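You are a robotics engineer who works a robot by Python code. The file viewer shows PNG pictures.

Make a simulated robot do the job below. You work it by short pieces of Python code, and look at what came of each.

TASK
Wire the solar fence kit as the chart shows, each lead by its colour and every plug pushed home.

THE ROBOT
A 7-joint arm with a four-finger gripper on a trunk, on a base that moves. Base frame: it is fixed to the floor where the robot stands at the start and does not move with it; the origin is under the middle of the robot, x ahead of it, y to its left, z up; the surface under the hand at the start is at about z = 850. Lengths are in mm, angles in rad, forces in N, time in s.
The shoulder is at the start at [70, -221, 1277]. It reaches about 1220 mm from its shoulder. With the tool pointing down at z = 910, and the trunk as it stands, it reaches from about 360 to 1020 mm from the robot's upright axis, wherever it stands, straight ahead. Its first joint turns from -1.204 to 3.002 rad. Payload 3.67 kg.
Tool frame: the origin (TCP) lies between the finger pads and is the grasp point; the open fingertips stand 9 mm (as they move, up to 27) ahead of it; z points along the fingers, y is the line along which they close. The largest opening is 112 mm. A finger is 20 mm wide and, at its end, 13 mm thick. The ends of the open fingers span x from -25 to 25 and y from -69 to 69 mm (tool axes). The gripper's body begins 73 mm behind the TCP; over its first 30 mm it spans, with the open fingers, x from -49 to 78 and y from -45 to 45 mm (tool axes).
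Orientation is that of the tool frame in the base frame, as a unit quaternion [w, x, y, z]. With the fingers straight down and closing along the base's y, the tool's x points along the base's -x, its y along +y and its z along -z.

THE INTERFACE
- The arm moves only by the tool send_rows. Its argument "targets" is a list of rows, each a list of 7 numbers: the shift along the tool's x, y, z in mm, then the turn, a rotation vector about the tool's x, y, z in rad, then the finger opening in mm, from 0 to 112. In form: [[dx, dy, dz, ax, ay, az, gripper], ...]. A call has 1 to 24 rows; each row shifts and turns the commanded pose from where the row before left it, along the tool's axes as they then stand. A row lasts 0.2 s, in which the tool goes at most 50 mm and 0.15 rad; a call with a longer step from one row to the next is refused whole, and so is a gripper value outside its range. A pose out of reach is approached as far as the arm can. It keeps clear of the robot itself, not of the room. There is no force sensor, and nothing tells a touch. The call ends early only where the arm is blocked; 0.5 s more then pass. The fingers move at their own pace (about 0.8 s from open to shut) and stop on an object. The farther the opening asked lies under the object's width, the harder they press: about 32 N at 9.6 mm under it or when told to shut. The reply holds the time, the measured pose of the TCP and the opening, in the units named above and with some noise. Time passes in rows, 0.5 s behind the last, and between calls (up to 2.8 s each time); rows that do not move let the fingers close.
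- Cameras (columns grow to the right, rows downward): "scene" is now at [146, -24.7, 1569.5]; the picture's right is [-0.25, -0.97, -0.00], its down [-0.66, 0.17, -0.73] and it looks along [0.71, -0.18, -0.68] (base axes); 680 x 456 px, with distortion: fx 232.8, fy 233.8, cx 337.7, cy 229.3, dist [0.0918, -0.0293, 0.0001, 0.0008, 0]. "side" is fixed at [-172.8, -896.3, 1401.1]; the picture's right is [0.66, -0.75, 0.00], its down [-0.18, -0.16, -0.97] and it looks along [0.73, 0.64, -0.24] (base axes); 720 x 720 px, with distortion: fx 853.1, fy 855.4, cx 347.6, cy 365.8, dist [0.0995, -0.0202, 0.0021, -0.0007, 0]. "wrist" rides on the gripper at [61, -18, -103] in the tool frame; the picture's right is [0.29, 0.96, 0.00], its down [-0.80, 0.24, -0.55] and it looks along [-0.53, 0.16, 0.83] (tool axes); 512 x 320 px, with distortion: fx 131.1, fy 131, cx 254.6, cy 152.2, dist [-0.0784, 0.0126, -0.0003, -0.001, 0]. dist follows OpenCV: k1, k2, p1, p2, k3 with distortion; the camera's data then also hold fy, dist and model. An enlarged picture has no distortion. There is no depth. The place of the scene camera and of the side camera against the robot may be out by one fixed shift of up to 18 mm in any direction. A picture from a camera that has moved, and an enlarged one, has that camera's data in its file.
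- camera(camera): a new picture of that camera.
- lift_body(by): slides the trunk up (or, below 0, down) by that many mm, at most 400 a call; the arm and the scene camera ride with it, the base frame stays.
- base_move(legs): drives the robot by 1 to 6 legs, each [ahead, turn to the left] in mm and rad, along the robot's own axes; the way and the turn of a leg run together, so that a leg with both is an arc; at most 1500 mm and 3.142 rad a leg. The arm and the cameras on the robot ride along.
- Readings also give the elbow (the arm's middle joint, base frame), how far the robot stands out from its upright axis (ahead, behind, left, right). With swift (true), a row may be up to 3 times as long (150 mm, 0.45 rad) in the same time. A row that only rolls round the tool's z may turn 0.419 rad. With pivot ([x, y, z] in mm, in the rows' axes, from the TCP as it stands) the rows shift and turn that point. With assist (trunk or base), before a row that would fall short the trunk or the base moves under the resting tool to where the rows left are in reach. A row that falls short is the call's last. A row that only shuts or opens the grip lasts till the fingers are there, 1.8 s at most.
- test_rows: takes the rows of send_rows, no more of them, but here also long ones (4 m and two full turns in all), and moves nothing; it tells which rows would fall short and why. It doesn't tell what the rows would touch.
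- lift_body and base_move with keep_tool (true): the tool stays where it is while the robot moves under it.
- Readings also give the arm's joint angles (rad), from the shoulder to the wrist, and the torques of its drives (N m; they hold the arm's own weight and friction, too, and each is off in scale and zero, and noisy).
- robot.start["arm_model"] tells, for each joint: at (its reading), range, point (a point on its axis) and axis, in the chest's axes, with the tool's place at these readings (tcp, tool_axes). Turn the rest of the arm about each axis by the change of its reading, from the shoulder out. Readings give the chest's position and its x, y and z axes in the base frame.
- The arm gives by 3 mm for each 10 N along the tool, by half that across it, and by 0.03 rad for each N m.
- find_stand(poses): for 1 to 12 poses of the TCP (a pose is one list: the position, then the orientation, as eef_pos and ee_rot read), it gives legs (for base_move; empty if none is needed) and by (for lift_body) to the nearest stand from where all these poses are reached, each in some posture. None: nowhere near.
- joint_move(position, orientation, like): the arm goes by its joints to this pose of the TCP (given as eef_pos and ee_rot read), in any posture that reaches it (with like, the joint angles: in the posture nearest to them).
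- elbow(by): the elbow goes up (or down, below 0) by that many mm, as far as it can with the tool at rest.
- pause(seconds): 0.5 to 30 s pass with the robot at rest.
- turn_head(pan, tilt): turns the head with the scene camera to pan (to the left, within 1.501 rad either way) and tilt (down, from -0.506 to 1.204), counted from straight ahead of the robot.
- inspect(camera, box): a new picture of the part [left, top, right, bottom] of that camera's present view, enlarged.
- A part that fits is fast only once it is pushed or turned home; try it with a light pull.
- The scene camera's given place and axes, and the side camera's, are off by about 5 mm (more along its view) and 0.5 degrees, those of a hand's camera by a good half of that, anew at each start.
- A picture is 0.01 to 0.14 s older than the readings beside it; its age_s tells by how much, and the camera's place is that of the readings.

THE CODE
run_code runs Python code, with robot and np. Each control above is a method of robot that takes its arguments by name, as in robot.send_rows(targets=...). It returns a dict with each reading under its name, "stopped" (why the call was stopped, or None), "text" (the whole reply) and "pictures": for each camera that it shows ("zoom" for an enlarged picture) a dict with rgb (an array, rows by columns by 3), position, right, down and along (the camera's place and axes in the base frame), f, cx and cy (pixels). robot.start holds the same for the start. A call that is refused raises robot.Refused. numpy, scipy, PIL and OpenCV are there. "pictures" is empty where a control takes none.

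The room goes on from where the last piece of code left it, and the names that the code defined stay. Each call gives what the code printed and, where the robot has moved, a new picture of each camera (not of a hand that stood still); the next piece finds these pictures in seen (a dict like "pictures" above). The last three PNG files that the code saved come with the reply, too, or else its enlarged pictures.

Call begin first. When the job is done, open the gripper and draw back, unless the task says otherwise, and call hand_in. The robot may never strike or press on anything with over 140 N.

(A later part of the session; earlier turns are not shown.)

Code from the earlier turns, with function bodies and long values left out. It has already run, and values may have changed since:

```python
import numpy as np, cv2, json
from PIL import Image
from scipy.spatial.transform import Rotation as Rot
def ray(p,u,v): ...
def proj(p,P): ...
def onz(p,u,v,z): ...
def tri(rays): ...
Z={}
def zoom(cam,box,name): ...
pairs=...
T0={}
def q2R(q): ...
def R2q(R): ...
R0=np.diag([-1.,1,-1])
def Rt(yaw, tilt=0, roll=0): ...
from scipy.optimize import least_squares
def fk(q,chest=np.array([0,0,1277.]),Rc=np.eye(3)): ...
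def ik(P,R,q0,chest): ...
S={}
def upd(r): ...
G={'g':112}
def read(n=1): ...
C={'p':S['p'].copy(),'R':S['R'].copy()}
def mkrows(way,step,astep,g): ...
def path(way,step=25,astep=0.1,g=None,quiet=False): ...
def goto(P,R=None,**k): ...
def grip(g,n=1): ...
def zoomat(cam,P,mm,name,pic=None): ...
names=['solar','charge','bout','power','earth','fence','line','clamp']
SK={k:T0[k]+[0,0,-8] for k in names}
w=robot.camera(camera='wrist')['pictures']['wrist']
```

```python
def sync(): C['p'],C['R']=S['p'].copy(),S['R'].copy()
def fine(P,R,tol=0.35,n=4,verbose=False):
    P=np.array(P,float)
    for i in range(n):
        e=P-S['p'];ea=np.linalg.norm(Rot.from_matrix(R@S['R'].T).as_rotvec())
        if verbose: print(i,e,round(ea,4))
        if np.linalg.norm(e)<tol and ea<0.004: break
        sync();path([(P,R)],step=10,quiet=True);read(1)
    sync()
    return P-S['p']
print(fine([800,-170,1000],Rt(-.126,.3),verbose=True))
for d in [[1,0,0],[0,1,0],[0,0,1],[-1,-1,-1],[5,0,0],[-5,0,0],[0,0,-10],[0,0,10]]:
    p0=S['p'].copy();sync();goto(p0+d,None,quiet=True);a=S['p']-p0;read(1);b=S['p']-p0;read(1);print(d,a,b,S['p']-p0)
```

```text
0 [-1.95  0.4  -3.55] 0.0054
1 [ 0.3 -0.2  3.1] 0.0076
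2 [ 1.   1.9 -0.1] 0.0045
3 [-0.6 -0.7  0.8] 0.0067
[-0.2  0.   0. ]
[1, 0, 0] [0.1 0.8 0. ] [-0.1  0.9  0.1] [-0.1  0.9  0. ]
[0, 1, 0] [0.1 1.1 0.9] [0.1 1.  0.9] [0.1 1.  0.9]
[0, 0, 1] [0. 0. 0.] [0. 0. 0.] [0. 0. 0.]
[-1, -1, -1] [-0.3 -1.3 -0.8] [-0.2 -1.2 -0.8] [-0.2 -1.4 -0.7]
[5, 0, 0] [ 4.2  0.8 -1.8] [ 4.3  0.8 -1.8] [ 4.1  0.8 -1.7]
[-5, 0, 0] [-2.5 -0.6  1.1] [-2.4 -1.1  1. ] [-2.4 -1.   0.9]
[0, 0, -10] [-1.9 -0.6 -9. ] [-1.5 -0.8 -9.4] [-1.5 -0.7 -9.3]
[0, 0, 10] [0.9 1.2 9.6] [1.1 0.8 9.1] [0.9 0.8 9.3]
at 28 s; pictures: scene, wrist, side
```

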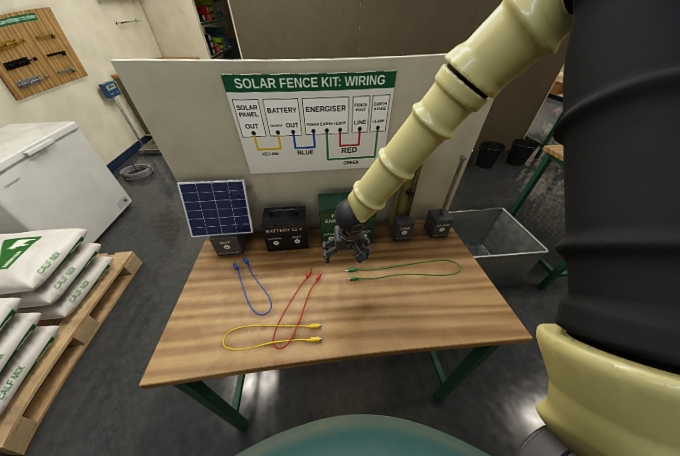

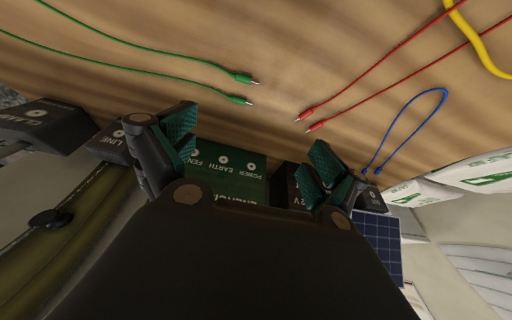

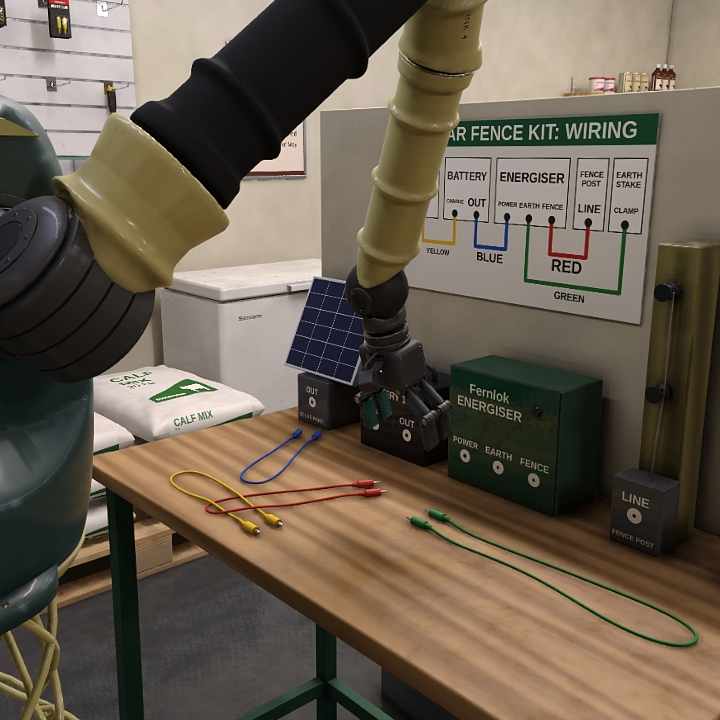

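```python
from scipy import ndimage as ndi
YAW=-0.126
def rays(p,uv):
    uv=np.atleast_2d(uv);d=np.outer((uv[:,0]-p['cx'])/p['f'],p['right'])+np.outer((uv[:,1]-p['cy'])/p.get('fy',p['f']),p['down'])+p['along']
    return d/np.linalg.norm(d,axis=1)[:,None]
def ringpts(p,P,maxoff=28):
    # subpixel outer and inner edge points of the pale ring near P
    im=p['rgb'].astype(float);g=im.min(2)*0.5+im[:,:,0]*0.5
    u,v=proj(p,P);s=p['f']/((P-p['position'])@p['along'])
    H,W=g.shape;yy,xx=np.mgrid[:H,:W];near=(xx-u)**2+(yy-v)**2<((maxoff+13)*s)**2
    if near.sum()<50: return None
    best=None
    for th in (0.45,0.6,0.75,0.3):
        a,b=np.percentile(g[near],[20,98]);m=(g>a+(b-a)*th)
        lab,n=ndi.label(m)
        for i,sl in enumerate(ndi.find_objects(lab)):
            mm=lab[sl]==i+1;A=mm.sum()
            if A<110*s*s or A>1100*s*s: continue
            if sl[0].start==0 or sl[1].start==0 or sl[0].stop==H or sl[1].stop==W: continue
            f=ndi.binary_fill_holes(mm)
            if f.sum()-A<3*s*s or f.sum()>1.35*A: continue
            c=max(cv2.findContours(f.astype(np.uint8),cv2.RETR_EXTERNAL,cv2.CHAIN_APPROX_NONE)[0],key=len)[:,0].astype(np.float32)
            (cx,cy),(a1,a2),an=cv2.fitEllipse(c);cx+=sl[1].start;cy+=sl[0].start
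            if abs(np.pi*(a1+1)*(a2+1)/4/f.sum()-1)>0.04: continue
            d=np.hypot(cx-u,cy-v)/s
            if d<maxoff and (best is None or d<best[0]): best=(d,cx,cy,a1,a2,an)
        if best: break
    if best is None: return None
    _,cx,cy,a1,a2,an=best;t=np.linspace(0,2*np.pi,72,endpoint=False);an=np.radians(an)
    e=np.stack([a1/2*np.cos(t),a2/2*np.sin(t)],1)@np.array([[np.cos(an),np.sin(an)],[-np.sin(an),np.cos(an)]])
    rr=np.linspace(0.7,1.25,56);out=[]
    for d in e:
        pr=ndi.map_coordinates(g,[cy+d[1]*rr,cx+d[0]*rr],order=1);h=(pr[:10].mean()+pr[-8:].mean())/2
        k=np.where((pr[:-1]>=h)&(pr[1:]<h))[0]
        if len(k): k=k[0];r_=rr[k]+(rr[1]-rr[0])*(pr[k]-h)/(pr[k]-pr[k+1]);out.append([cx+d[0]*r_,cy+d[1]*r_])
    return np.array(out)
def ringcentre(p,pts,P,yaw=YAW):
    n=np.array([np.cos(yaw),np.sin(yaw),0]);l=np.array([-n[1],n[0],0]);d=rays(p,pts)
    Q=p['position']+d*(((P-p['position'])@n)/(d@n))[:,None]-P;xy=np.stack([Q@l,Q[:,2]],1)
    s=least_squares(lambda c:np.hypot(*(xy-c[:2]).T)-c[2],[*xy.mean(0),12],loss='soft_l1',f_scale=.2)
    return P+s.x[0]*l+[0,0,s.x[1]],s.x[2],np.std(s.fun)
OBS=[]
def meta(p): return {k:v for k,v in p.items() if k!='rgb'}
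def look(ks=names,cams=('wrist',),keep=True):
    read(2)
    for cam in cams:
        w=robot.camera(camera=cam)['pictures'][cam];H,W=w['rgb'].shape[:2]
        for k in ks:
            u,v=proj(w,SK[k])
            if (SK[k]-w['position'])@w['along']<20 or not(25<u<W-25 and 15<v<H-15): continue
            if cam=='wrist' and np.linalg.norm(SK[k]-w['position'])>480: continue
            p=zoomat(cam,SK[k],70,'tmp',w);pts=ringpts(p,SK[k])
            if pts is None: continue
            c,rad,sd=ringcentre(p,pts,SK[k]);print(cam,k,c-SK[k],round(rad,2),round(sd,2))
            if keep and sd<0.5: OBS.append(dict(cam=cam,k=k,p=meta(p),pts=pts,P=S['p'].copy(),R=S['R'].copy(),q=S['r']['joint angles']))
look(cams=('wrist','side','scene'))
print(S['R'].T@(OBS[0]['p']['position']-S['p']),[S['R'].T@OBS[0]['p'][k] for k in('right','down','along')])
```

```text
wrist power [ 0.984  7.768 15.501] 9.9 0.05
wrist earth [ 1.659 13.097 14.99 ] 10.03 0.06
wrist line [ 3.627 28.633 13.515] 10.18 0.38
side solar [-0.865 -6.827 14.036] 10.65 0.06
side bout [-0.687 -5.423 13.914] 10.77 0.08
side power [-0.609 -4.806 14.17 ] 10.71 0.07
side earth [-0.528 -4.167 14.215] 10.77 0.05
side fence [-0.529 -4.178 13.975] 10.79 0.05
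side line [-0.397 -3.137 13.776] 10.82 0.04
scene solar [0.248 1.954 7.017] 10.65 0.07
scene charge [0.356 2.809 6.364] 10.75 0.09
scene bout [0.36  2.844 5.64 ] 10.81 0.11
scene line [0.378 2.983 5.429] 10.93 0.11
scene clamp [-0.142 -1.122  5.932] 10.95 0.15
[  61.631  -17.476 -103.172] [array([ 0.287,  0.958, -0.001]), array([-0.798,  0.239, -0.554]), array([-0.53 ,  0.16 ,  0.833])]
at 29 s; pictures: scene, wrist, side, tmp.png
```

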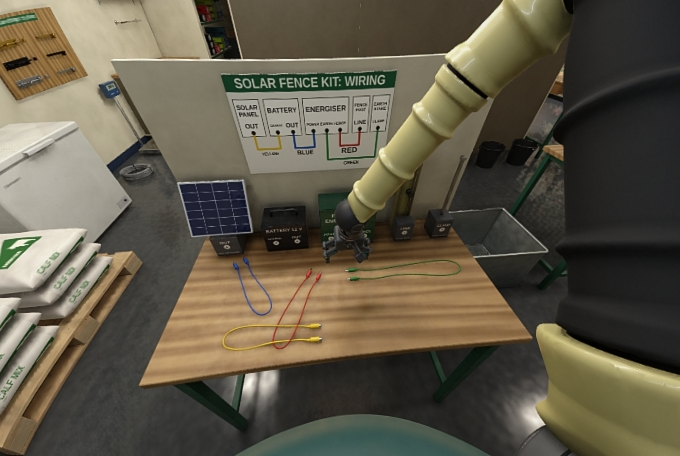

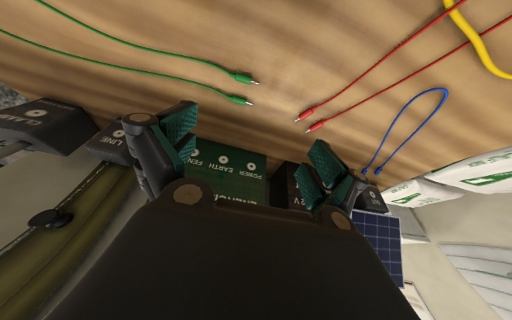

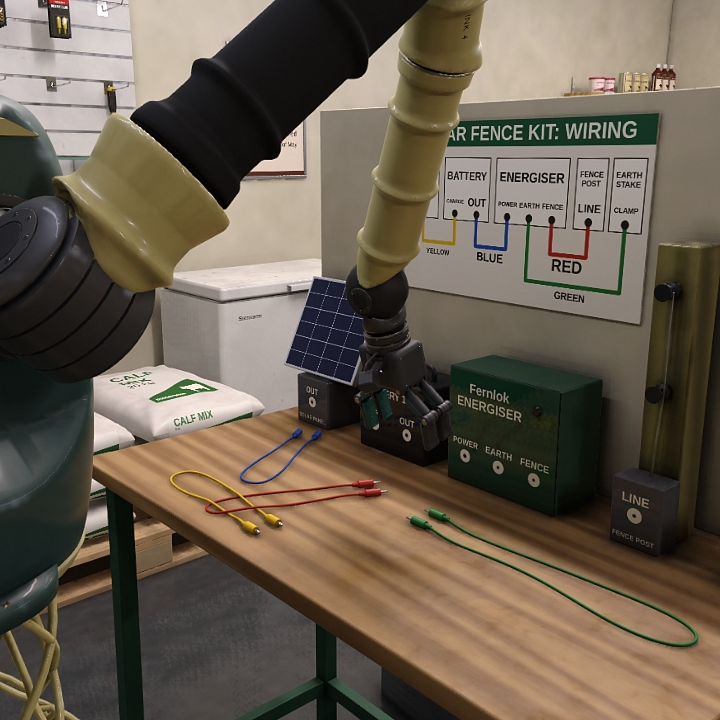

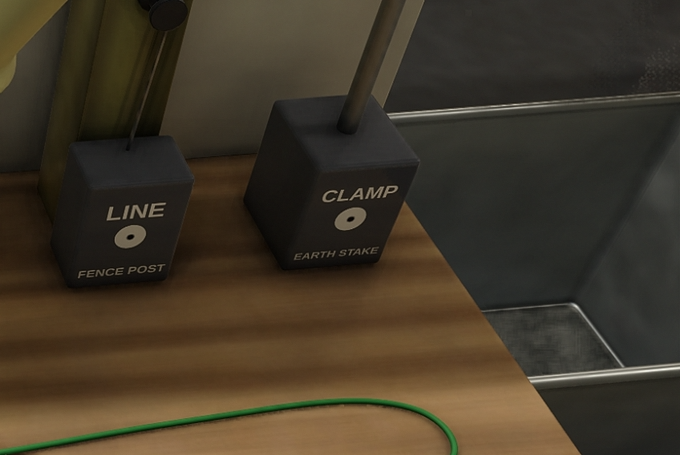

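```python
for k in names: SK[k]=SK[k]+[20,3,0]
nA=np.array([np.cos(YAW),np.sin(YAW),0]);lA=np.array([-nA[1],nA[0],0]);uz=np.array([0,0,1.])
def front(k,back,left,z):
    P=SK[k]-back*nA+left*lA;P[2]=z;return P
for P,R in [(front('earth',90,0,950),Rt(YAW,.35)),(front('earth',130,60,960),Rt(YAW-.6,.3)),(front('line',100,30,950),Rt(YAW,.35)),(front('line',120,-60,1000),Rt(YAW+.5,.1)),(front('clamp',95,10,950),Rt(YAW,.35)),(front('clamp',130,90,990),Rt(YAW-.5,.2)),(front('fence',120,-60,960),Rt(YAW+.6,.3))]:
    goto(P,R,step=30);look()
```

```text
at [ 877.7 -217.7  949.1] err [ 1.518  2.316 -0.9  ] [0.    0.008 0.002] w 112.1 q [2.272, 0.34, 0.283, 2.039, -1.813, -0.438, 1.728] chest [160.0, -0.6, 1277.7]
wrist charge [-0.425 -3.352  4.548] 10.26 0.2
wrist power [0.552 4.361 2.831] 10.57 0.05
wrist earth [0.699 5.52  2.308] 10.72 0.05
wrist fence [0.754 5.956 1.734] 10.79 0.07
wrist line [0.658 5.195 0.301] 11.0 0.12
at [ 843.6 -153.8  960. ] err [-0.44   1.665 -0.   ] [-0.003  0.007 -0.005] w 112.1 q [2.253, 0.232, 0.422, 2.039, -1.522, -0.681, 2.208] chest [160.4, -0.9, 1277.5]
wrist charge [0.644 5.083 2.957] 10.5 0.07
wrist bout [0.876 6.919 2.276] 10.63 0.06
wrist power [0.993 7.84  1.948] 10.69 0.05
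wrist earth [0.996 7.863 1.557] 10.83 0.08
wrist fence [0.937 7.397 1.132] 10.89 0.1
at [ 836.5 -420.4  948.1] err [-2.688  2.024 -1.9  ] [-0.004  0.002  0.001] w 112.1 q [2.407, 0.546, -0.042, 2.063, -1.911, -0.264, 1.522] chest [159.8, -0.9, 1277.6]
wrist line [0.277 2.19  1.489] 10.89 0.06
at [ 805.7 -508.7 1002.3] err [-2.336  0.497  2.3  ] [-0.     0.    -0.004] w 112.1 q [2.574, 0.878, 0.017, 1.929, -1.121, -0.723, 0.021] chest [160.9, -1.2, 1277.6]
wrist earth [-0.855 -6.751  6.43 ] 10.33 0.5
wrist fence [-0.545 -4.303  5.869] 10.59 0.09
wrist line [0.034 0.267 3.967] 10.77 0.07
at [ 819.4 -590.9  952. ] err [-0.61   3.241  2.   ] [ 0.003  0.005 -0.004] w 112.1 q [2.525, 0.771, -0.23, 1.908, -1.285, -0.243, 0.613] chest [160.5, -0.6, 1276.7]
wrist earth [-0.861 -6.794  4.743] 10.57 0.09
wrist fence [-0.681 -5.377  4.351] 10.6 0.08
wrist clamp [-0.687 -5.426  2.691] 10.85 0.06
at [ 792.5 -510.9  990.3] err [-2.841 -0.523  0.3  ] [-0.003  0.005 -0.002] w 112.1 q [2.525, 0.51, -0.218, 2.021, -1.045, -0.342, 1.098] chest [159.4, -0.9, 1277.0]
wrist power [-0.723 -5.705  5.022] 10.48 0.11
wrist earth [-0.432 -3.411  4.544] 10.63 0.07
wrist fence [-0.322 -2.542  4.117] 10.71 0.06
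wrist clamp [-0.681 -5.38   1.969] 10.93 0.1
at [ 830.3 -342.7  959.9] err [ 0.575  0.862 -0.1  ] [-0.007 -0.001  0.003] w 112.1 q [2.407, 0.595, 0.08, 2.077, -1.368, -0.269, 0.442] chest [161.3, -1.6, 1277.2]
wrist bout [ -1.312 -10.36    3.721] 10.06 0.6
wrist power [-0.448 -3.538  3.716] 10.4 0.11
wrist earth [-0.078 -0.614  3.53 ] 10.56 0.06
wrist fence [0.123 0.971 3.095] 10.6 0.05
wrist line [0.528 4.165 2.243] 10.79 0.07
at 48 s; pictures: scene, wrist, side, tmp.png
```

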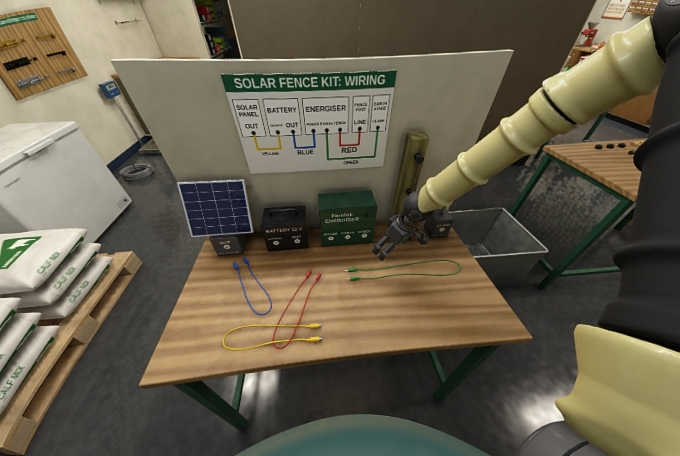

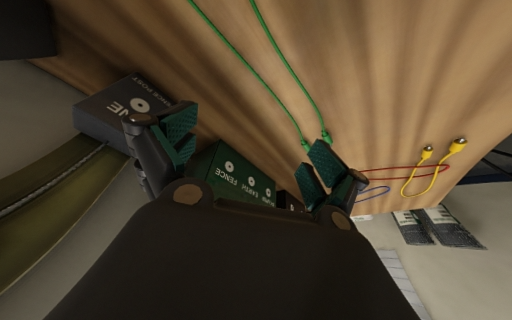

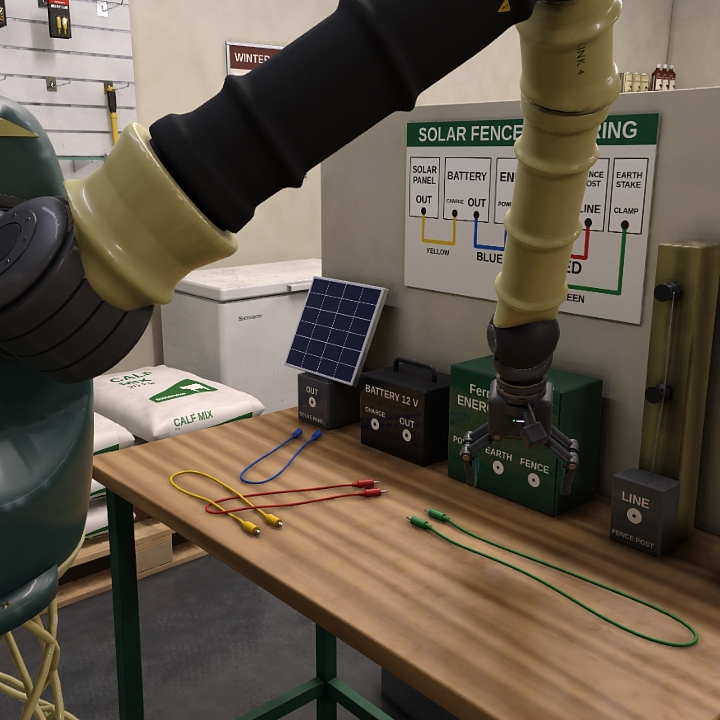

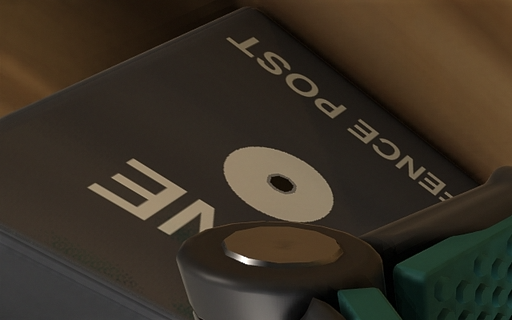

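```python
for P,R in [(front('power',100,20,950),Rt(YAW,.35)),(front('bout',100,40,950),Rt(YAW,.35)),(front('charge',130,40,1000),Rt(YAW-.5,.15)),(front('solar',100,-10,960),Rt(YAW,.35)),(front('solar',130,-90,980),Rt(YAW+.6,.3)),(front('charge',200,0,1020),Rt(YAW+.2,.3))]:
    goto(P,R,step=30);look()
look(cams=('side','scene'))
```

```text
at [ 877.1 -129.7  949.6] err [-0.199  1.234 -0.4  ] [-0.003  0.004 -0.005] w 112.1 q [2.208, 0.286, 0.449, 2.021, -1.785, -0.569, 1.803] chest [159.7, -0.5, 1277.3]
wrist solar [-1.101 -8.695  5.923] 10.09 0.08
wrist power [1.006 7.944 3.734] 10.54 0.05
wrist line [1.196 9.442 1.462] 10.92 0.14
at [896.8  23.3 948.5] err [ 0.17   1.711 -1.5  ] [-0.001  0.004 -0.004] w 112.1 q [2.129, 0.075, 0.607, 1.861, -1.604, -0.653, 1.808] chest [159.5, -1.3, 1277.5]
wrist charge [ 1.331 10.506  1.874] 10.45 0.05
wrist bout [ 1.545 12.197  1.208] 10.59 0.05
wrist earth [ 1.591 12.561  0.034] 10.82 0.12
wrist fence [ 1.556 12.286 -0.576] 10.88 0.15
at [ 874.7  105.7 1000.1] err [-1.774 -0.01   0.1  ] [-0.004 -0.     0.   ] w 112.1 q [2.112, 0.026, 0.778, 1.709, -1.147, -0.895, 1.955] chest [159.3, -1.6, 1277.1]
wrist solar [ 1.515 11.961  7.663] 10.04 0.75
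wrist charge [ 2.13  16.814  5.637] 10.52 0.07
wrist bout [ 2.185 17.251  4.455] 10.68 0.09
at [922.4 231.1 960. ] err [ 0.339 -0.197  0.   ] [-0.004 -0.    -0.003] w 112.1 q [2.021, -0.194, 0.775, 1.508, -1.361, -0.819, 1.688] chest [159.2, -1.4, 1277.1]
wrist solar [ 2.352 18.567  3.307] 10.25 0.05
wrist bout [ 2.703 21.338  1.258] 10.7 0.1
at [880.8 158.  979. ] err [-1.445  2.298 -1.   ] [-0.005 -0.001  0.003] w 112.1 q [2.056, 0.051, 0.819, 1.758, -1.45, -0.679, 1.114] chest [159.5, -1.0, 1276.0]
wrist solar [ 1.413 11.152  5.216] 10.21 0.06
wrist bout [ 2.234 17.634  2.813] 10.65 0.07
at [ 803.1   74.7 1018.9] err [ 1.098 -0.124 -1.1  ] [ 0.003 -0.003 -0.001] w 112.1 q [2.241, 0.101, 0.75, 2.039, -1.545, -0.7, 1.698] chest [159.7, -1.3, 1276.5]
wrist solar [ 1.523 12.026  2.056] 10.49 0.05
wrist charge [ 1.738 13.722  1.071] 10.72 0.06
wrist power [  0.139   1.1   -28.195] 16.96 2.76
wrist earth [ 1.436 11.339 -0.561] 10.95 0.1
wrist fence [ 1.301 10.27  -1.161] 10.97 0.11
side charge [1.112 8.779 4.938] 10.95 0.08
side bout [0.995 7.855 4.721] 10.98 0.08
side power [0.749 5.911 4.959] 10.91 0.07
side earth [0.664 5.243 4.98 ] 10.98 0.05
side fence [0.498 3.93  4.747] 11.0 0.05
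side line [0.245 1.931 4.542] 11.03 0.05
scene solar [  0.813   6.414 -12.354] 10.91 0.07
scene bout [ -0.041  -0.324 -13.808] 11.1 0.1
scene power [ -0.541  -4.274 -13.592] 11.07 0.09
scene earth [ -0.777  -6.132 -13.787] 11.16 0.09
scene fence [ -1.032  -8.144 -13.986] 11.17 0.11
scene line [ -1.628 -12.853 -14.019] 11.26 0.11
scene clamp [ -2.755 -21.751 -13.626] 11.32 0.13
at 65 s; pictures: scene, wrist, side, tmp.png
```

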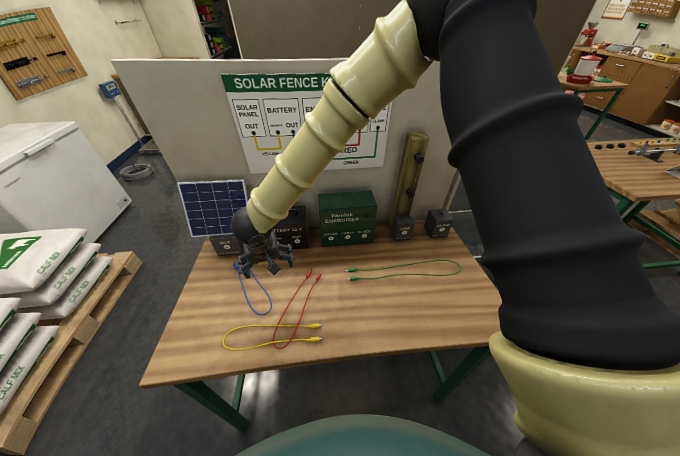

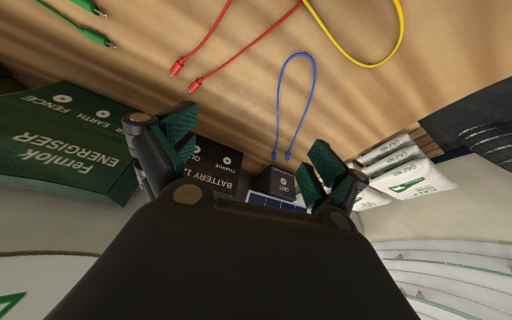

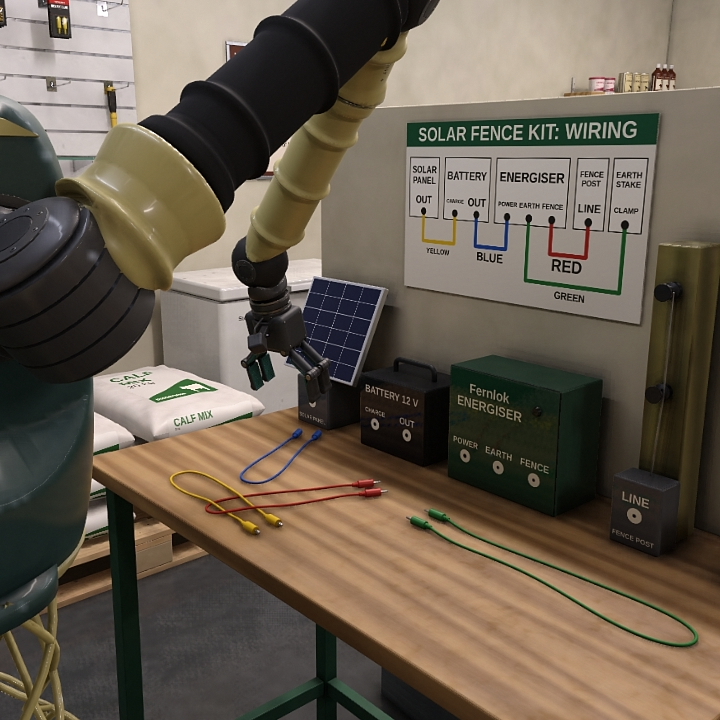

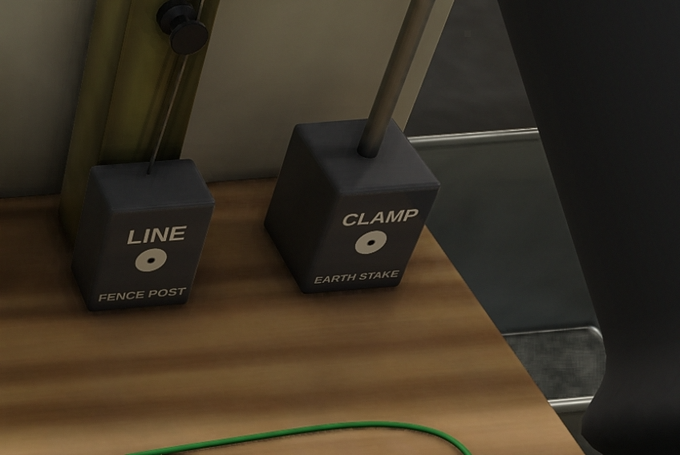

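```python
CAL={c:np.zeros(6) for c in('wrist','side','scene')}
def corr(p,x):
    Rc=np.stack([p['right'],p['down'],p['along']],1);U,_,Vt=np.linalg.svd(Rc);Rc=U@Vt
    Rn=Rc@Rot.from_rotvec(x[3:]).as_matrix();o=dict(p)
    o['position']=np.array(p['position'])+Rc@x[:3];o['right'],o['down'],o['along']=Rn.T;return o
good=[o for o in OBS if ringcentre(o['p'],o['pts'],SK[o['k']])[2]<0.25]
def solve(good):
    for o in good:
        p=corr(o['p'],CAL[o['cam']]);c,rad,sd=ringcentre(p,o['pts'],SK[o['k']]);o['uv']=proj(p,c);o['ang']=rad/((c-p['position'])@nA)
    def f(x):
        P=x[:24].reshape(8,3);cal={c:x[24+6*i:30+6*i] for i,c in enumerate(('wrist','side','scene'))};res=[]
        for o in good:
            p=corr(o['p'],cal[o['cam']]);Q=P[names.index(o['k'])];d=(Q-p['position'])@p['along']
            res+=list((proj(p,Q)-o['uv'])*d/p['f']/(0.2+d/1000 if o['cam']=='wrist' else .3))
        for c,s in(('wrist',(3,.005)),('side',(15,.01)),('scene',(15,.01))): res+=list(cal[c][:3]/s[0])+list(cal[c][3:]/s[1])
        return np.array(res)
    s=least_squares(f,np.r_[np.array([SK[k] for k in names]).ravel(),CAL['wrist'],CAL['side'],CAL['scene']],loss='soft_l1',x_scale='jac')
    for i,k in enumerate(names): SK[k]=s.x[3*i:3*i+3]
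    for i,c in enumerate(('wrist','side','scene')): CAL[c]=s.x[24+6*i:30+6*i]
    return s
for it in range(2): s=solve(good)
print(np.std(s.fun));print(CAL)
for k in names: print(k,SK[k])
A=np.array([SK[k] for k in names]);pf=np.polyfit(A[:,1],A[:,0],1);print(pf,A[:,0]-np.polyval(pf,A[:,1]))
for o in good:
    c,rad,sd=ringcentre(corr(o['p'],CAL[o['cam']]),o['pts'],SK[o['k']]);print(o['cam'],o['k'],(c-SK[o['k']]).round(2),round(rad,2),round(sd,2))
```

```text
0.8959769399632014
{'wrist': array([ 2.519, -3.449,  1.249,  0.002, -0.002, -0.005]), 'side': array([ 2.697,  5.745,  6.749, -0.002, -0.001,  0.001]), 'scene': array([-9.14 , -6.202, -1.333,  0.002, -0.005,  0.003])}
solar [1037.928  250.495  896.707]
charge [1011.706   64.811  896.074]
bout [999.926 -18.476 896.052]
power [ 981.239 -154.918  895.522]
earth [ 971.038 -224.46   895.501]
fence [ 961.159 -293.864  895.48 ]
line [ 937.533 -462.264  895.277]
clamp [ 913.824 -620.297  896.328]
[   0.142 1002.684] [-0.316 -0.178 -0.135  0.547  0.219  0.192  0.473 -0.802]
wrist power [-0.03 -0.2  -0.3 ] 11.04 0.05
wrist earth [-0.03 -0.21 -0.28] 11.11 0.06
side solar [ 0.02  0.19 -0.1 ] 10.95 0.06
side bout [-0.02 -0.16 -0.08] 11.02 0.07
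side power [0.03 0.23 0.08] 10.94 0.07
side earth [0.01 0.05 0.13] 10.99 0.04
side fence [0.   0.01 0.03] 11.0 0.05
side line [-0.   -0.01 -0.13] 11.02 0.04
scene solar [ 0.    0.   -0.06] 11.07 0.06
scene charge [-0.01 -0.05  0.08] 11.11 0.09
scene bout [ 0.01  0.12 -0.15] 11.14 0.1
scene line [-0.03 -0.26 -0.09] 11.17 0.1
scene clamp [ 0.    0.03 -0.18] 11.16 0.14
wrist charge [0.01 0.06 0.36] 10.92 0.21
wrist power [0.04 0.29 0.05] 11.03 0.05
wrist earth [0.01 0.09 0.12] 11.09 0.05
wrist fence [-0.   -0.01  0.12] 11.13 0.07
wrist line [-0.13 -1.06 -0.17] 11.24 0.12
wrist charge [ 0.03  0.2  -0.24] 11.04 0.07
wrist bout [ 0.04  0.34 -0.35] 11.07 0.06
wrist power [ 0.01  0.06 -0.06] 11.05 0.05
wrist earth [0.03 0.25 0.05] 11.12 0.08
wrist fence [0.02 0.16 0.13] 11.15 0.09
wrist line [ 0.05  0.4  -0.01] 11.12 0.06
wrist fence [ 0.15  1.2  -0.59] 11.04 0.07
wrist line [ 0.09  0.69 -0.57] 11.1 0.06
wrist earth [0.08 0.63 0.34] 10.96 0.08
wrist fence [0.05 0.41 0.5 ] 10.95 0.08
wrist clamp [-0.   -0.02  0.57] 11.02 0.06
wrist power [ 0.05  0.4  -0.61] 10.92 0.1
wrist earth [-0.02 -0.15 -0.3 ] 10.99 0.06
wrist fence [-0.04 -0.33 -0.1 ] 11.04 0.05
wrist clamp [-0.07 -0.56 -0.12] 11.08 0.09
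wrist power [-0.09 -0.71 -0.23] 10.89 0.1
wrist earth [-0.09 -0.74  0.25] 10.96 0.05
wrist fence [-0.06 -0.44  0.37] 10.96 0.05
wrist line [0.05 0.37 0.67] 11.05 0.07
wrist solar [-0.22 -1.78  1.42] 10.87 0.07
wrist power [0.03 0.24 1.84] 10.97 0.05
wrist line [0.25 1.96 1.73] 11.13 0.13
wrist charge [-0.08 -0.62 -0.41] 11.05 0.05
wrist bout [-0.02 -0.17 -0.45] 11.09 0.05
wrist earth [-0.03 -0.26 -0.39] 11.16 0.12
wrist fence [-0.02 -0.16 -0.45] 11.18 0.14
wrist charge [0.05 0.42 0.88] 11.09 0.07
wrist bout [0.13 0.99 0.81] 11.15 0.09
wrist solar [-0.02 -0.18  0.27] 11.01 0.05
wrist bout [-0.02 -0.18  0.43] 11.18 0.09
wrist solar [0.03 0.22 0.24] 10.99 0.06
wrist bout [0.02 0.14 0.48] 11.15 0.06
wrist solar [ 0.15  1.16 -2.25] 11.04 0.05
wrist charge [ 0.01  0.08 -1.61] 11.15 0.06
wrist earth [-0.07 -0.59 -0.97] 11.18 0.09
wrist fence [-0.11 -0.86 -0.98] 11.17 0.11
side charge [-0.03 -0.21  0.08] 11.02 0.08
side bout [-0.02 -0.14 -0.1 ] 11.02 0.07
side power [0.02 0.19 0.06] 10.94 0.07
side earth [-0.   -0.02  0.1 ] 10.99 0.05
side fence [-0.01 -0.08  0.03] 11.01 0.04
side line [-0.   -0.02 -0.11] 11.02 0.04
scene solar [-0.   -0.03 -0.03] 11.01 0.07
scene bout [ 0.01  0.1  -0.09] 11.11 0.09
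scene power [-0.01 -0.1   0.05] 11.05 0.08
scene earth [0.01 0.08 0.27] 11.12 0.09
scene fence [0.01 0.09 0.13] 11.11 0.11
scene line [-0.01 -0.1   0.11] 11.17 0.1
scene clamp [ 0.01  0.06 -0.02] 11.21 0.12
at 65 s; pictures: none, as the robot has not moved
```

```python
YAW=-np.arctan(pf[0]);nA=np.array([np.cos(YAW),np.sin(YAW),0]);lA=np.array([-nA[1],nA[0],0])
def cpic(cam): return corr(robot.camera(camera=cam)['pictures'][cam],CAL[cam])
def cz(cam,P,mm,name,pic=None):
    p=zoomat(cam,np.array(P,float),mm,name,pic or cpic(cam));Z[name]=corr(p,CAL[cam]);return Z[name]
ZC={k:corr(Z[k],CAL['scene' if k[0]=='s' else 'side']) for k in('s1','s2','s3','d1','d2','d3')}
pairs['lamp']=(('s2',237,84),('d2',343,167))
T1={}
for k,(a,b) in pairs.items():
    P,e=tri([ray(ZC[a[0]],*a[1:]),ray(ZC[b[0]],*b[1:])]);T1[k]=P;d=P-SK['fence'];print(k,P.round(1),np.round(e,1),'rel fence n,l,z',round(d@nA,1),round(d@lA,1),round(d[2],1))
goto([840,-40,925],Rt(-.55,0.),step=30);read(2)
cz('side',T1['red1front'],90,'a');cz('wrist',T1['red1front'],30,'b');cz('side',T1['lamp'],90,'c')
```

```text
solar [1036.7  249.9  896.8] [0.3 0.3] rel fence n,l,z -1.6 548.9 1.4
charge [1010.3   64.   896.5] [0.4 0.4] rel fence n,l,z -1.6 361.2 1.0
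bout [999.1 -18.9 896.2] [0.2 0.2] rel fence n,l,z -1.1 277.6 0.8
power [ 979.9 -155.2  895.8] [0. 0.] rel fence n,l,z -0.9 139.9 0.3
earth [ 970.3 -224.7  895.5] [0.1 0.1] rel fence n,l,z -0.6 69.7 -0.0
fence [ 960.2 -294.   895.7] [0.2 0.2] rel fence n,l,z -0.9 -0.2 0.2
line [ 936.5 -462.5  895.4] [0.2 0.2] rel fence n,l,z -0.7 -170.4 -0.1
panel_r [1034.   140.   951.8] [0.8 0.8] rel fence n,l,z 11.1 439.8 56.3
sol_top_l [1047.3  297.6  945.1] [1.3 1.3] rel fence n,l,z 2.1 597.7 49.6
sol_bot_r [1029.4  201.3  849.6] [0.1 0.1] rel fence n,l,z -2.1 499.9 -45.9
bat_top_l [1019.5  104.3  983.5] [1. 1.] rel fence n,l,z 1.8 402.4 88.0
bat_bot_r [995.2 -60.3 848.2] [0.4 0.4] rel fence n,l,z 0.9 236.1 -47.3
bat_top_r [981.7 -70.2 990.4] [0.1 0.1] rel fence n,l,z -11.1 224.4 94.9
en_top_l [ 987.4 -117.5 1043.7] [0.3 0.3] rel fence n,l,z 1.1 178.3 148.2
en_top_r [ 956.1 -332.  1044.1] [0.2 0.2] rel fence n,l,z 0.4 -38.5 148.6
en_bot_r [ 956.1 -333.3  848. ] [0.7 0.7] rel fence n,l,z 0.5 -39.8 -47.5
en_bot_l [ 988.7 -117.5  846.9] [0.5 0.5] rel fence n,l,z 2.5 178.5 -48.6
red1tip [882.2 -53.8 852. ] [0.1 0.1] rel fence n,l,z -111.9 226.6 -43.5
red2tip [860.  -87.7 852.1] [0. 0.] rel fence n,l,z -129.2 189.9 -43.4
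red1rear [848.9 -33.9 853.7] [0.7 0.7] rel fence n,l,z -147.7 241.6 -41.8
red1front [871.1 -47.5 852.9] [0.5 0.5] rel fence n,l,z -123.8 231.2 -42.6
g1tip [ 838.7 -176.   852.3] [0.4 0.4] rel fence n,l,z -137.8 99.5 -43.1
g2tip [ 799.1 -171.2  852.3] [0.2 0.2] rel fence n,l,z -177.7 98.6 -43.2
y1tip [654.9 -49.7 852.8] [0.5 0.5] rel fence n,l,z -337.5 198.7 -42.7
y2tip [615.7 -42.8 852.5] [0.5 0.5] rel fence n,l,z -377.3 200.0 -43.0
b1 [969.2 225.1 853.5] [0.2 0.2] rel fence n,l,z -65.0 515.0 -42.0
b2 [987.4 190.8 852.7] [0.4 0.4] rel fence n,l,z -42.1 483.5 -42.8
lamp [ 959.3 -293.8 1004.7] [0.3 0.3] rel fence n,l,z -1.8 -0.2 109.2
at [840.3 -37.7 925.9] err [0.3 2.3 0.9] [ 0.001  0.002 -0.005] w 112.1 q [2.056, 0.278, 0.66, 1.878, -1.213, -0.756, 1.77] chest [159.9, -1.2, 1276.7]
at 68 s; pictures: scene, wrist, side, a.png, b.png, c.png
```

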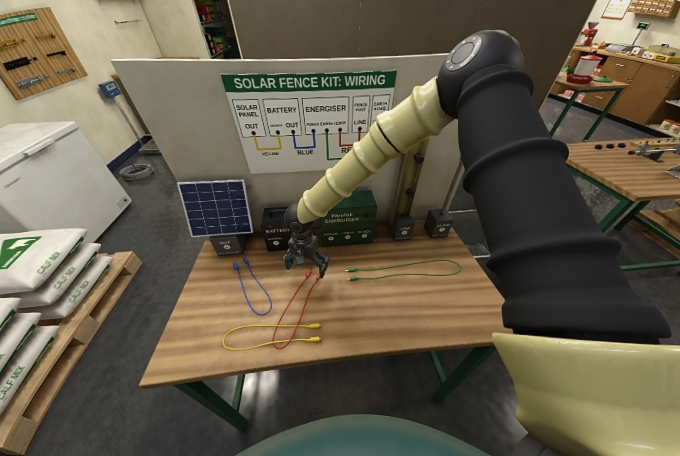

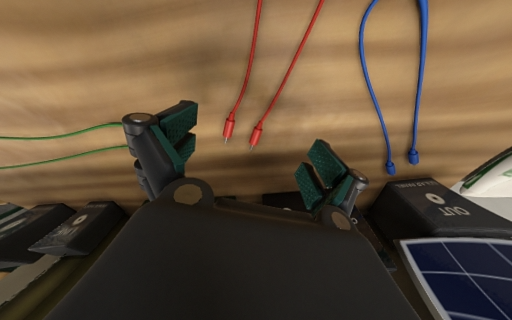

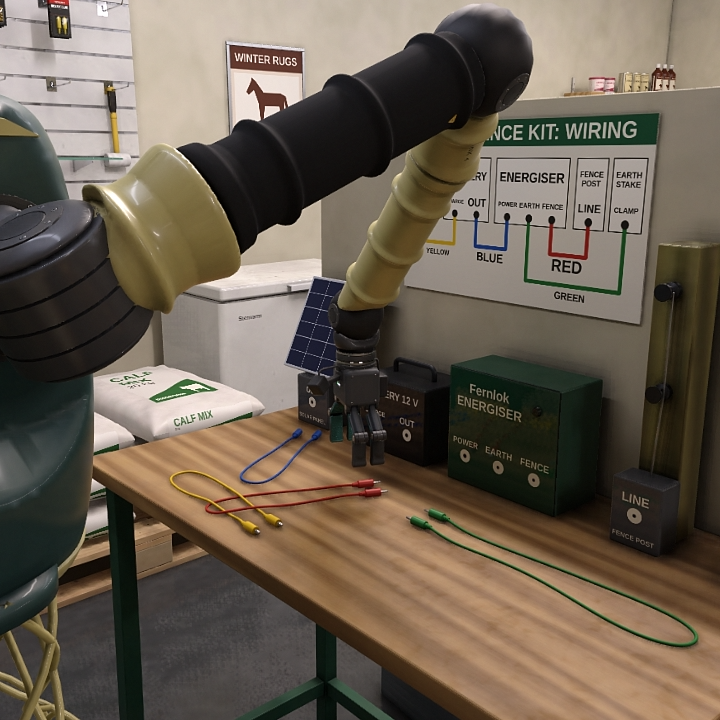

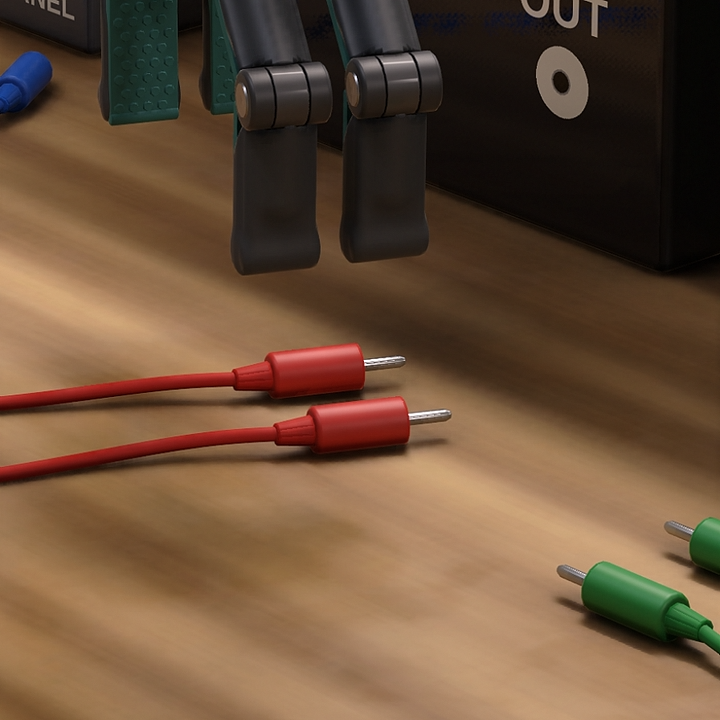

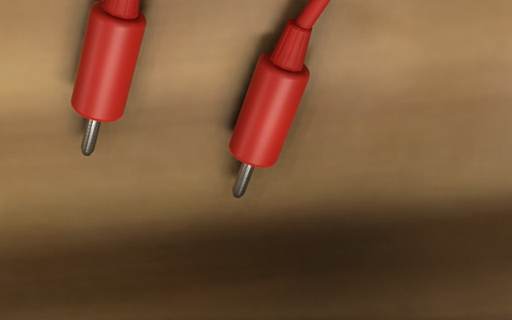

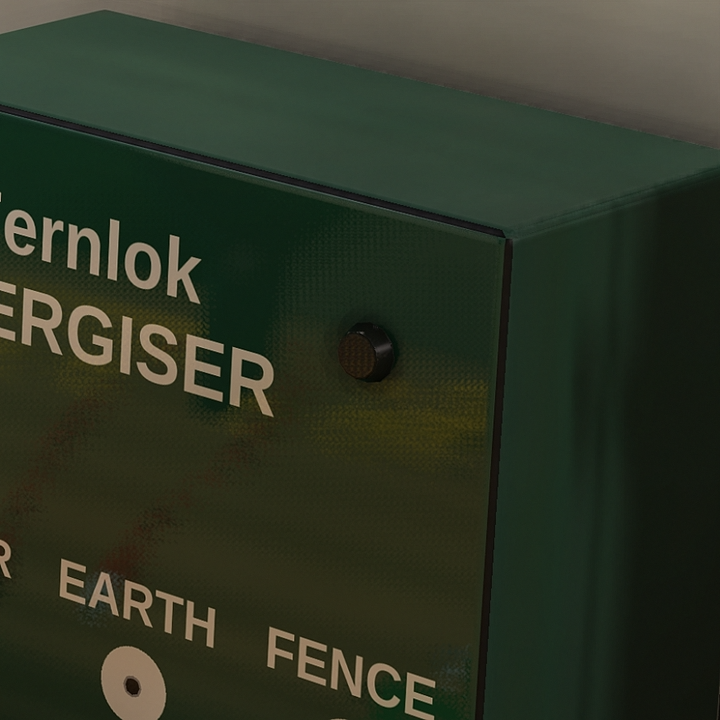

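```python
goto([790,-200,1000],Rt(0.0,0.),step=30,g=14)
goto([790,-260,1000],Rt(2.35,0.),step=30,astep=.14);read(3)
cz('side',S['p']+[0,0,20],110,'a');pa=(S['p'].copy(),S['R'].copy())
goto([790,-260,1000],Rt(3.75,0.),step=30,astep=.14);read(3)
cz('side',S['p']+[0,0,50],120,'b');pb=(S['p'].copy(),S['R'].copy())
cz('side',SK['line']+[0,0,110],200,'c');cz('scene',SK['line']+[0,0,110],300,'d')
def overlay(name,polys,out=None,col=(255,255,0)):
    p=Z[name];im=np.ascontiguousarray(p['rgb'].copy())
    for Q in polys:
        uv=np.atleast_2d(proj(p,Q))
        if len(uv)==1: cv2.drawMarker(im,tuple(int(round(a)) for a in uv[0]),col,cv2.MARKER_CROSS,9,1)
        else: cv2.polylines(im,[np.round(uv*16).astype(np.int32)],False,col,1,cv2.LINE_AA,4)
    Image.fromarray(im).save((out or name)+'.png')
def tool(pose,pts): return pose[0]+np.array(pts,float)@pose[1].T
overlay('a',[tool(pa,[[x0,7,0],[x0,7,27],[x1,7,27],[x1,7,0]]) for x0,x1 in((-25,-5),(5,25))])
overlay('b',[tool(pb,[[-25,y,0],[-25,y,27],[-25,y*20/7,27]]) for y in(-7,7)]+[tool(pb,[[-49,-15,-83],[-49,15,-83],[-49,15,-121],[-49,-15,-121],[-49,-15,-83]])])
overlay('c',[])
```

```text
at [ 788.6 -201.2  998.3] err [-1.4 -1.2 -1.7] [ 0.     0.004 -0.002] w 14.2 q [2.241, 0.637, 0.581, 2.094, -1.293, -0.878, 1.082] chest [159.6, -0.8, 1275.2]
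at [ 789.3 -258.7 1000.6] err [-0.7  1.3  0.6] [ 0.001  0.002 -0.001] w 14.2 q [2.168, 0.852, 0.7, 2.094, -1.405, -1.052, -1.323] chest [159.4, -0.6, 1274.9]
at [ 788.6 -258.4 1002. ] err [-1.4  1.6  2. ] [ 0.     0.006 -0.003] w 14.2 q [2.117, 0.885, 0.766, 2.094, -1.436, -1.101, -2.712] chest [159.4, -0.1, 1278.6]
at 78 s; pictures: scene, wrist, side, a.png, b.png, c.png
```

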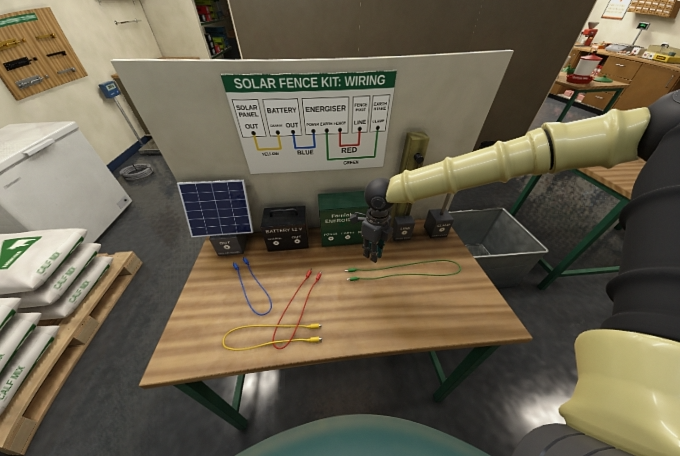

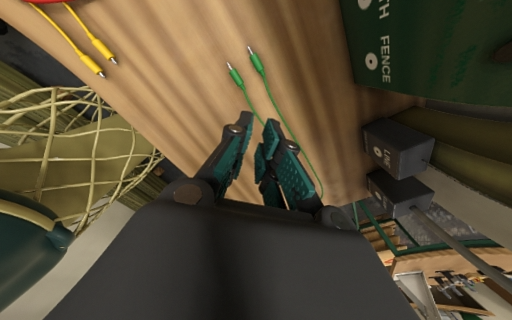

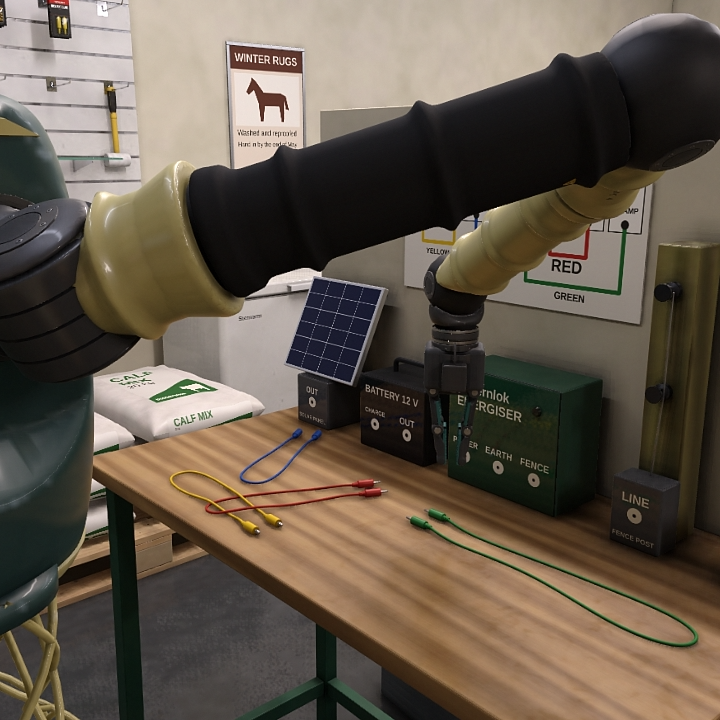

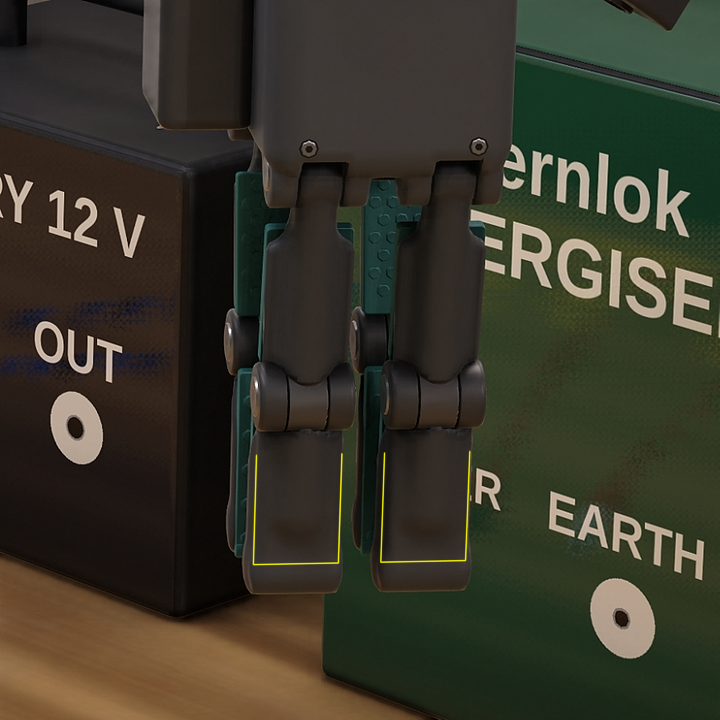

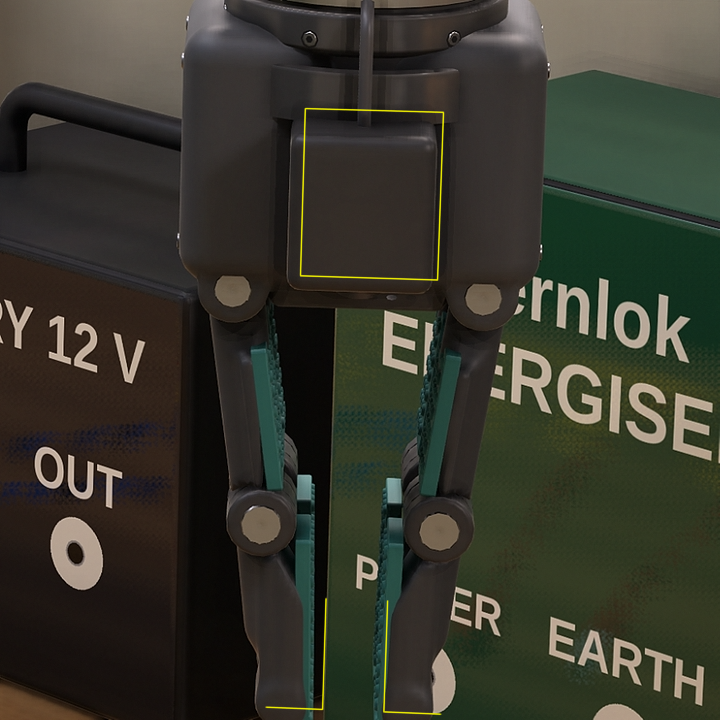

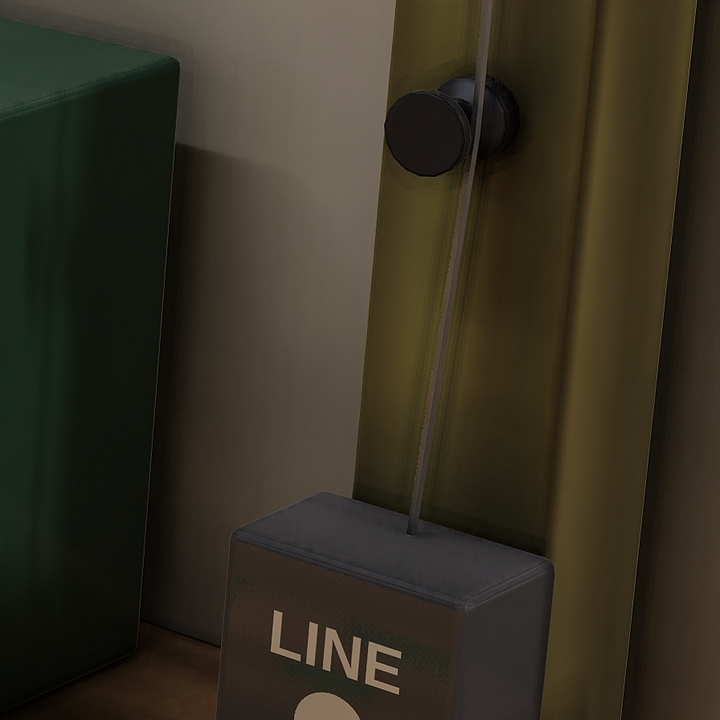

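```python
print(S['r']['elbow'])
r=upd(robot.elbow(by=150));print(r['text'])
goto([790,-260,1000],Rt(1.8,0.),step=30,astep=.14)
goto([790,-260,1000],Rt(0,0.),step=30,astep=.14,g=112)
r=upd(robot.elbow(by=100));print(r['elbow'],r['joint angles'])
n0=len(OBS)
for P,R in [(front('earth',120,0,950),Rt(YAW,.0,0)),(front('earth',100,0,965),Rt(YAW,.2,.7)),(front('earth',100,0,965),Rt(YAW,.2,-.7)),(front('earth',90,0,940),Rt(YAW,.7,-.3))]:
    rows,_=mkrows([(P,R)],300,1,112);t=robot.test_rows(targets=rows);print(t['text'][:200])
    goto(P,R,step=30);look()
```

```text
[539.8, -612.4, 1436.6]
clock: 79.1
eef_pos: [787.8, -257.4, 1000.1]
ee_rot: [0.0, 0.955, 0.297, -0.001]
width: 14.2
joint angles: [2.377, 0.567, 0.342, 2.094, -1.147, -0.716, -2.847]
joint torques: [39.65, -9.73, 11.27, -4.55, 0.02, -0.19, 0.14]
elbow: [563.2, -490.5, 1577.2]
trunk travel left (down, up): [-725.0, 115.0]
robot x, y, heading: [162.7, -0.2, -0.002]
stands out: [699.0, 280.0, 300.0, 582.0]
chest position: [160.5, 0.9, 1277.9]
chest axes: [[1.0, -0.0028, -0.0001], [0.0028, 1.0, -0.0005], [0.0001, 0.0005, 1.0]]
head pan, tilt: [-0.25, 0.747]
at [ 787.3 -257.   999.8] err [-2.7  3.  -0.2] [ 0.002  0.003 -0.004] w 14.2 q [2.457, 0.223, 0.072, 2.098, -0.56, -0.415, -1.361] chest [159.6, -1.0, 1278.5]
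at [ 789.4 -259.7 1000.7] err [-0.6  0.3  0.7] [ 0.002 -0.    -0.   ] w 111.9 q [2.456, -0.04, -0.103, 2.098, 0.271, -0.374, -0.307] chest [159.5, -0.3, 1277.1]
[585.2, -206.1, 1657.2] [2.456, -0.042, -0.103, 2.096, 0.269, -0.377, -0.307]
every row is in reach
at [ 851.4 -206.1  950.2] err [-0.829  1.494  0.2  ] [-0.008  0.003 -0.001] w 111.9 q [2.313, -0.143, -0.073, 1.927, 0.367, -0.414, -0.141] chest [159.2, 0.0, 1277.1]
wrist charge [-0.77  -6.077  6.336] 10.86 0.12
wrist power [-0.424 -3.35   4.77 ] 10.96 0.08
wrist earth [-0.388 -3.061  4.627] 11.05 0.07
wrist line [-0.495 -3.908  2.849] 11.26 0.15
every row is in reach
at [ 871.2 -208.1  964.7] err [-0.831  2.305 -0.3  ] [-0.005  0.003 -0.002] w 111.9 q [2.227, 0.693, 0.305, 1.988, 0.323, -0.188, -0.503] chest [159.7, -0.5, 1277.1]
wrist charge [-0.626 -4.941  5.655] 10.9 0.11
wrist bout [-0.518 -4.091  5.182] 10.92 0.1
wrist power [-0.301 -2.38   4.474] 10.92 0.07
wrist earth [-0.268 -2.113  4.25 ] 10.97 0.04
every row is in reach
at [ 870.9 -207.2  963.9] err [-1.131  3.205 -1.1  ] [-0.002  0.    -0.003] w 111.9 q [2.246, -0.216, 0.145, 1.868, -1.096, -0.81, 1.288] chest [159.4, 0.4, 1277.9]
wrist power [-0.078 -0.617  6.871] 10.86 0.05
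wrist earth [0.048 0.381 6.552] 10.96 0.08
wrist fence [0.152 1.201 6.027] 11.01 0.1
every row is in reach
at [ 879.8 -209.7  938.5] err [-2.131  2.11  -1.5  ] [-0.002 -0.001  0.   ] w 111.9 q [2.229, 0.024, 0.197, 2.126, -2.354, -0.771, 2.393] chest [160.0, -0.3, 1277.6]
wrist charge [-0.539 -4.255  7.34 ] 10.89 0.08
wrist power [-0.267 -2.11   6.593] 10.9 0.05
wrist earth [-0.174 -1.377  6.305] 10.97 0.04
wrist fence [-0.095 -0.748  5.876] 10.98 0.06
wrist line [0.097 0.764 5.03 ] 11.07 0.11
wrist clamp [0.572 4.514 3.574] 11.05 0.16
at 99 s; pictures: scene, wrist, side, tmp.png
```

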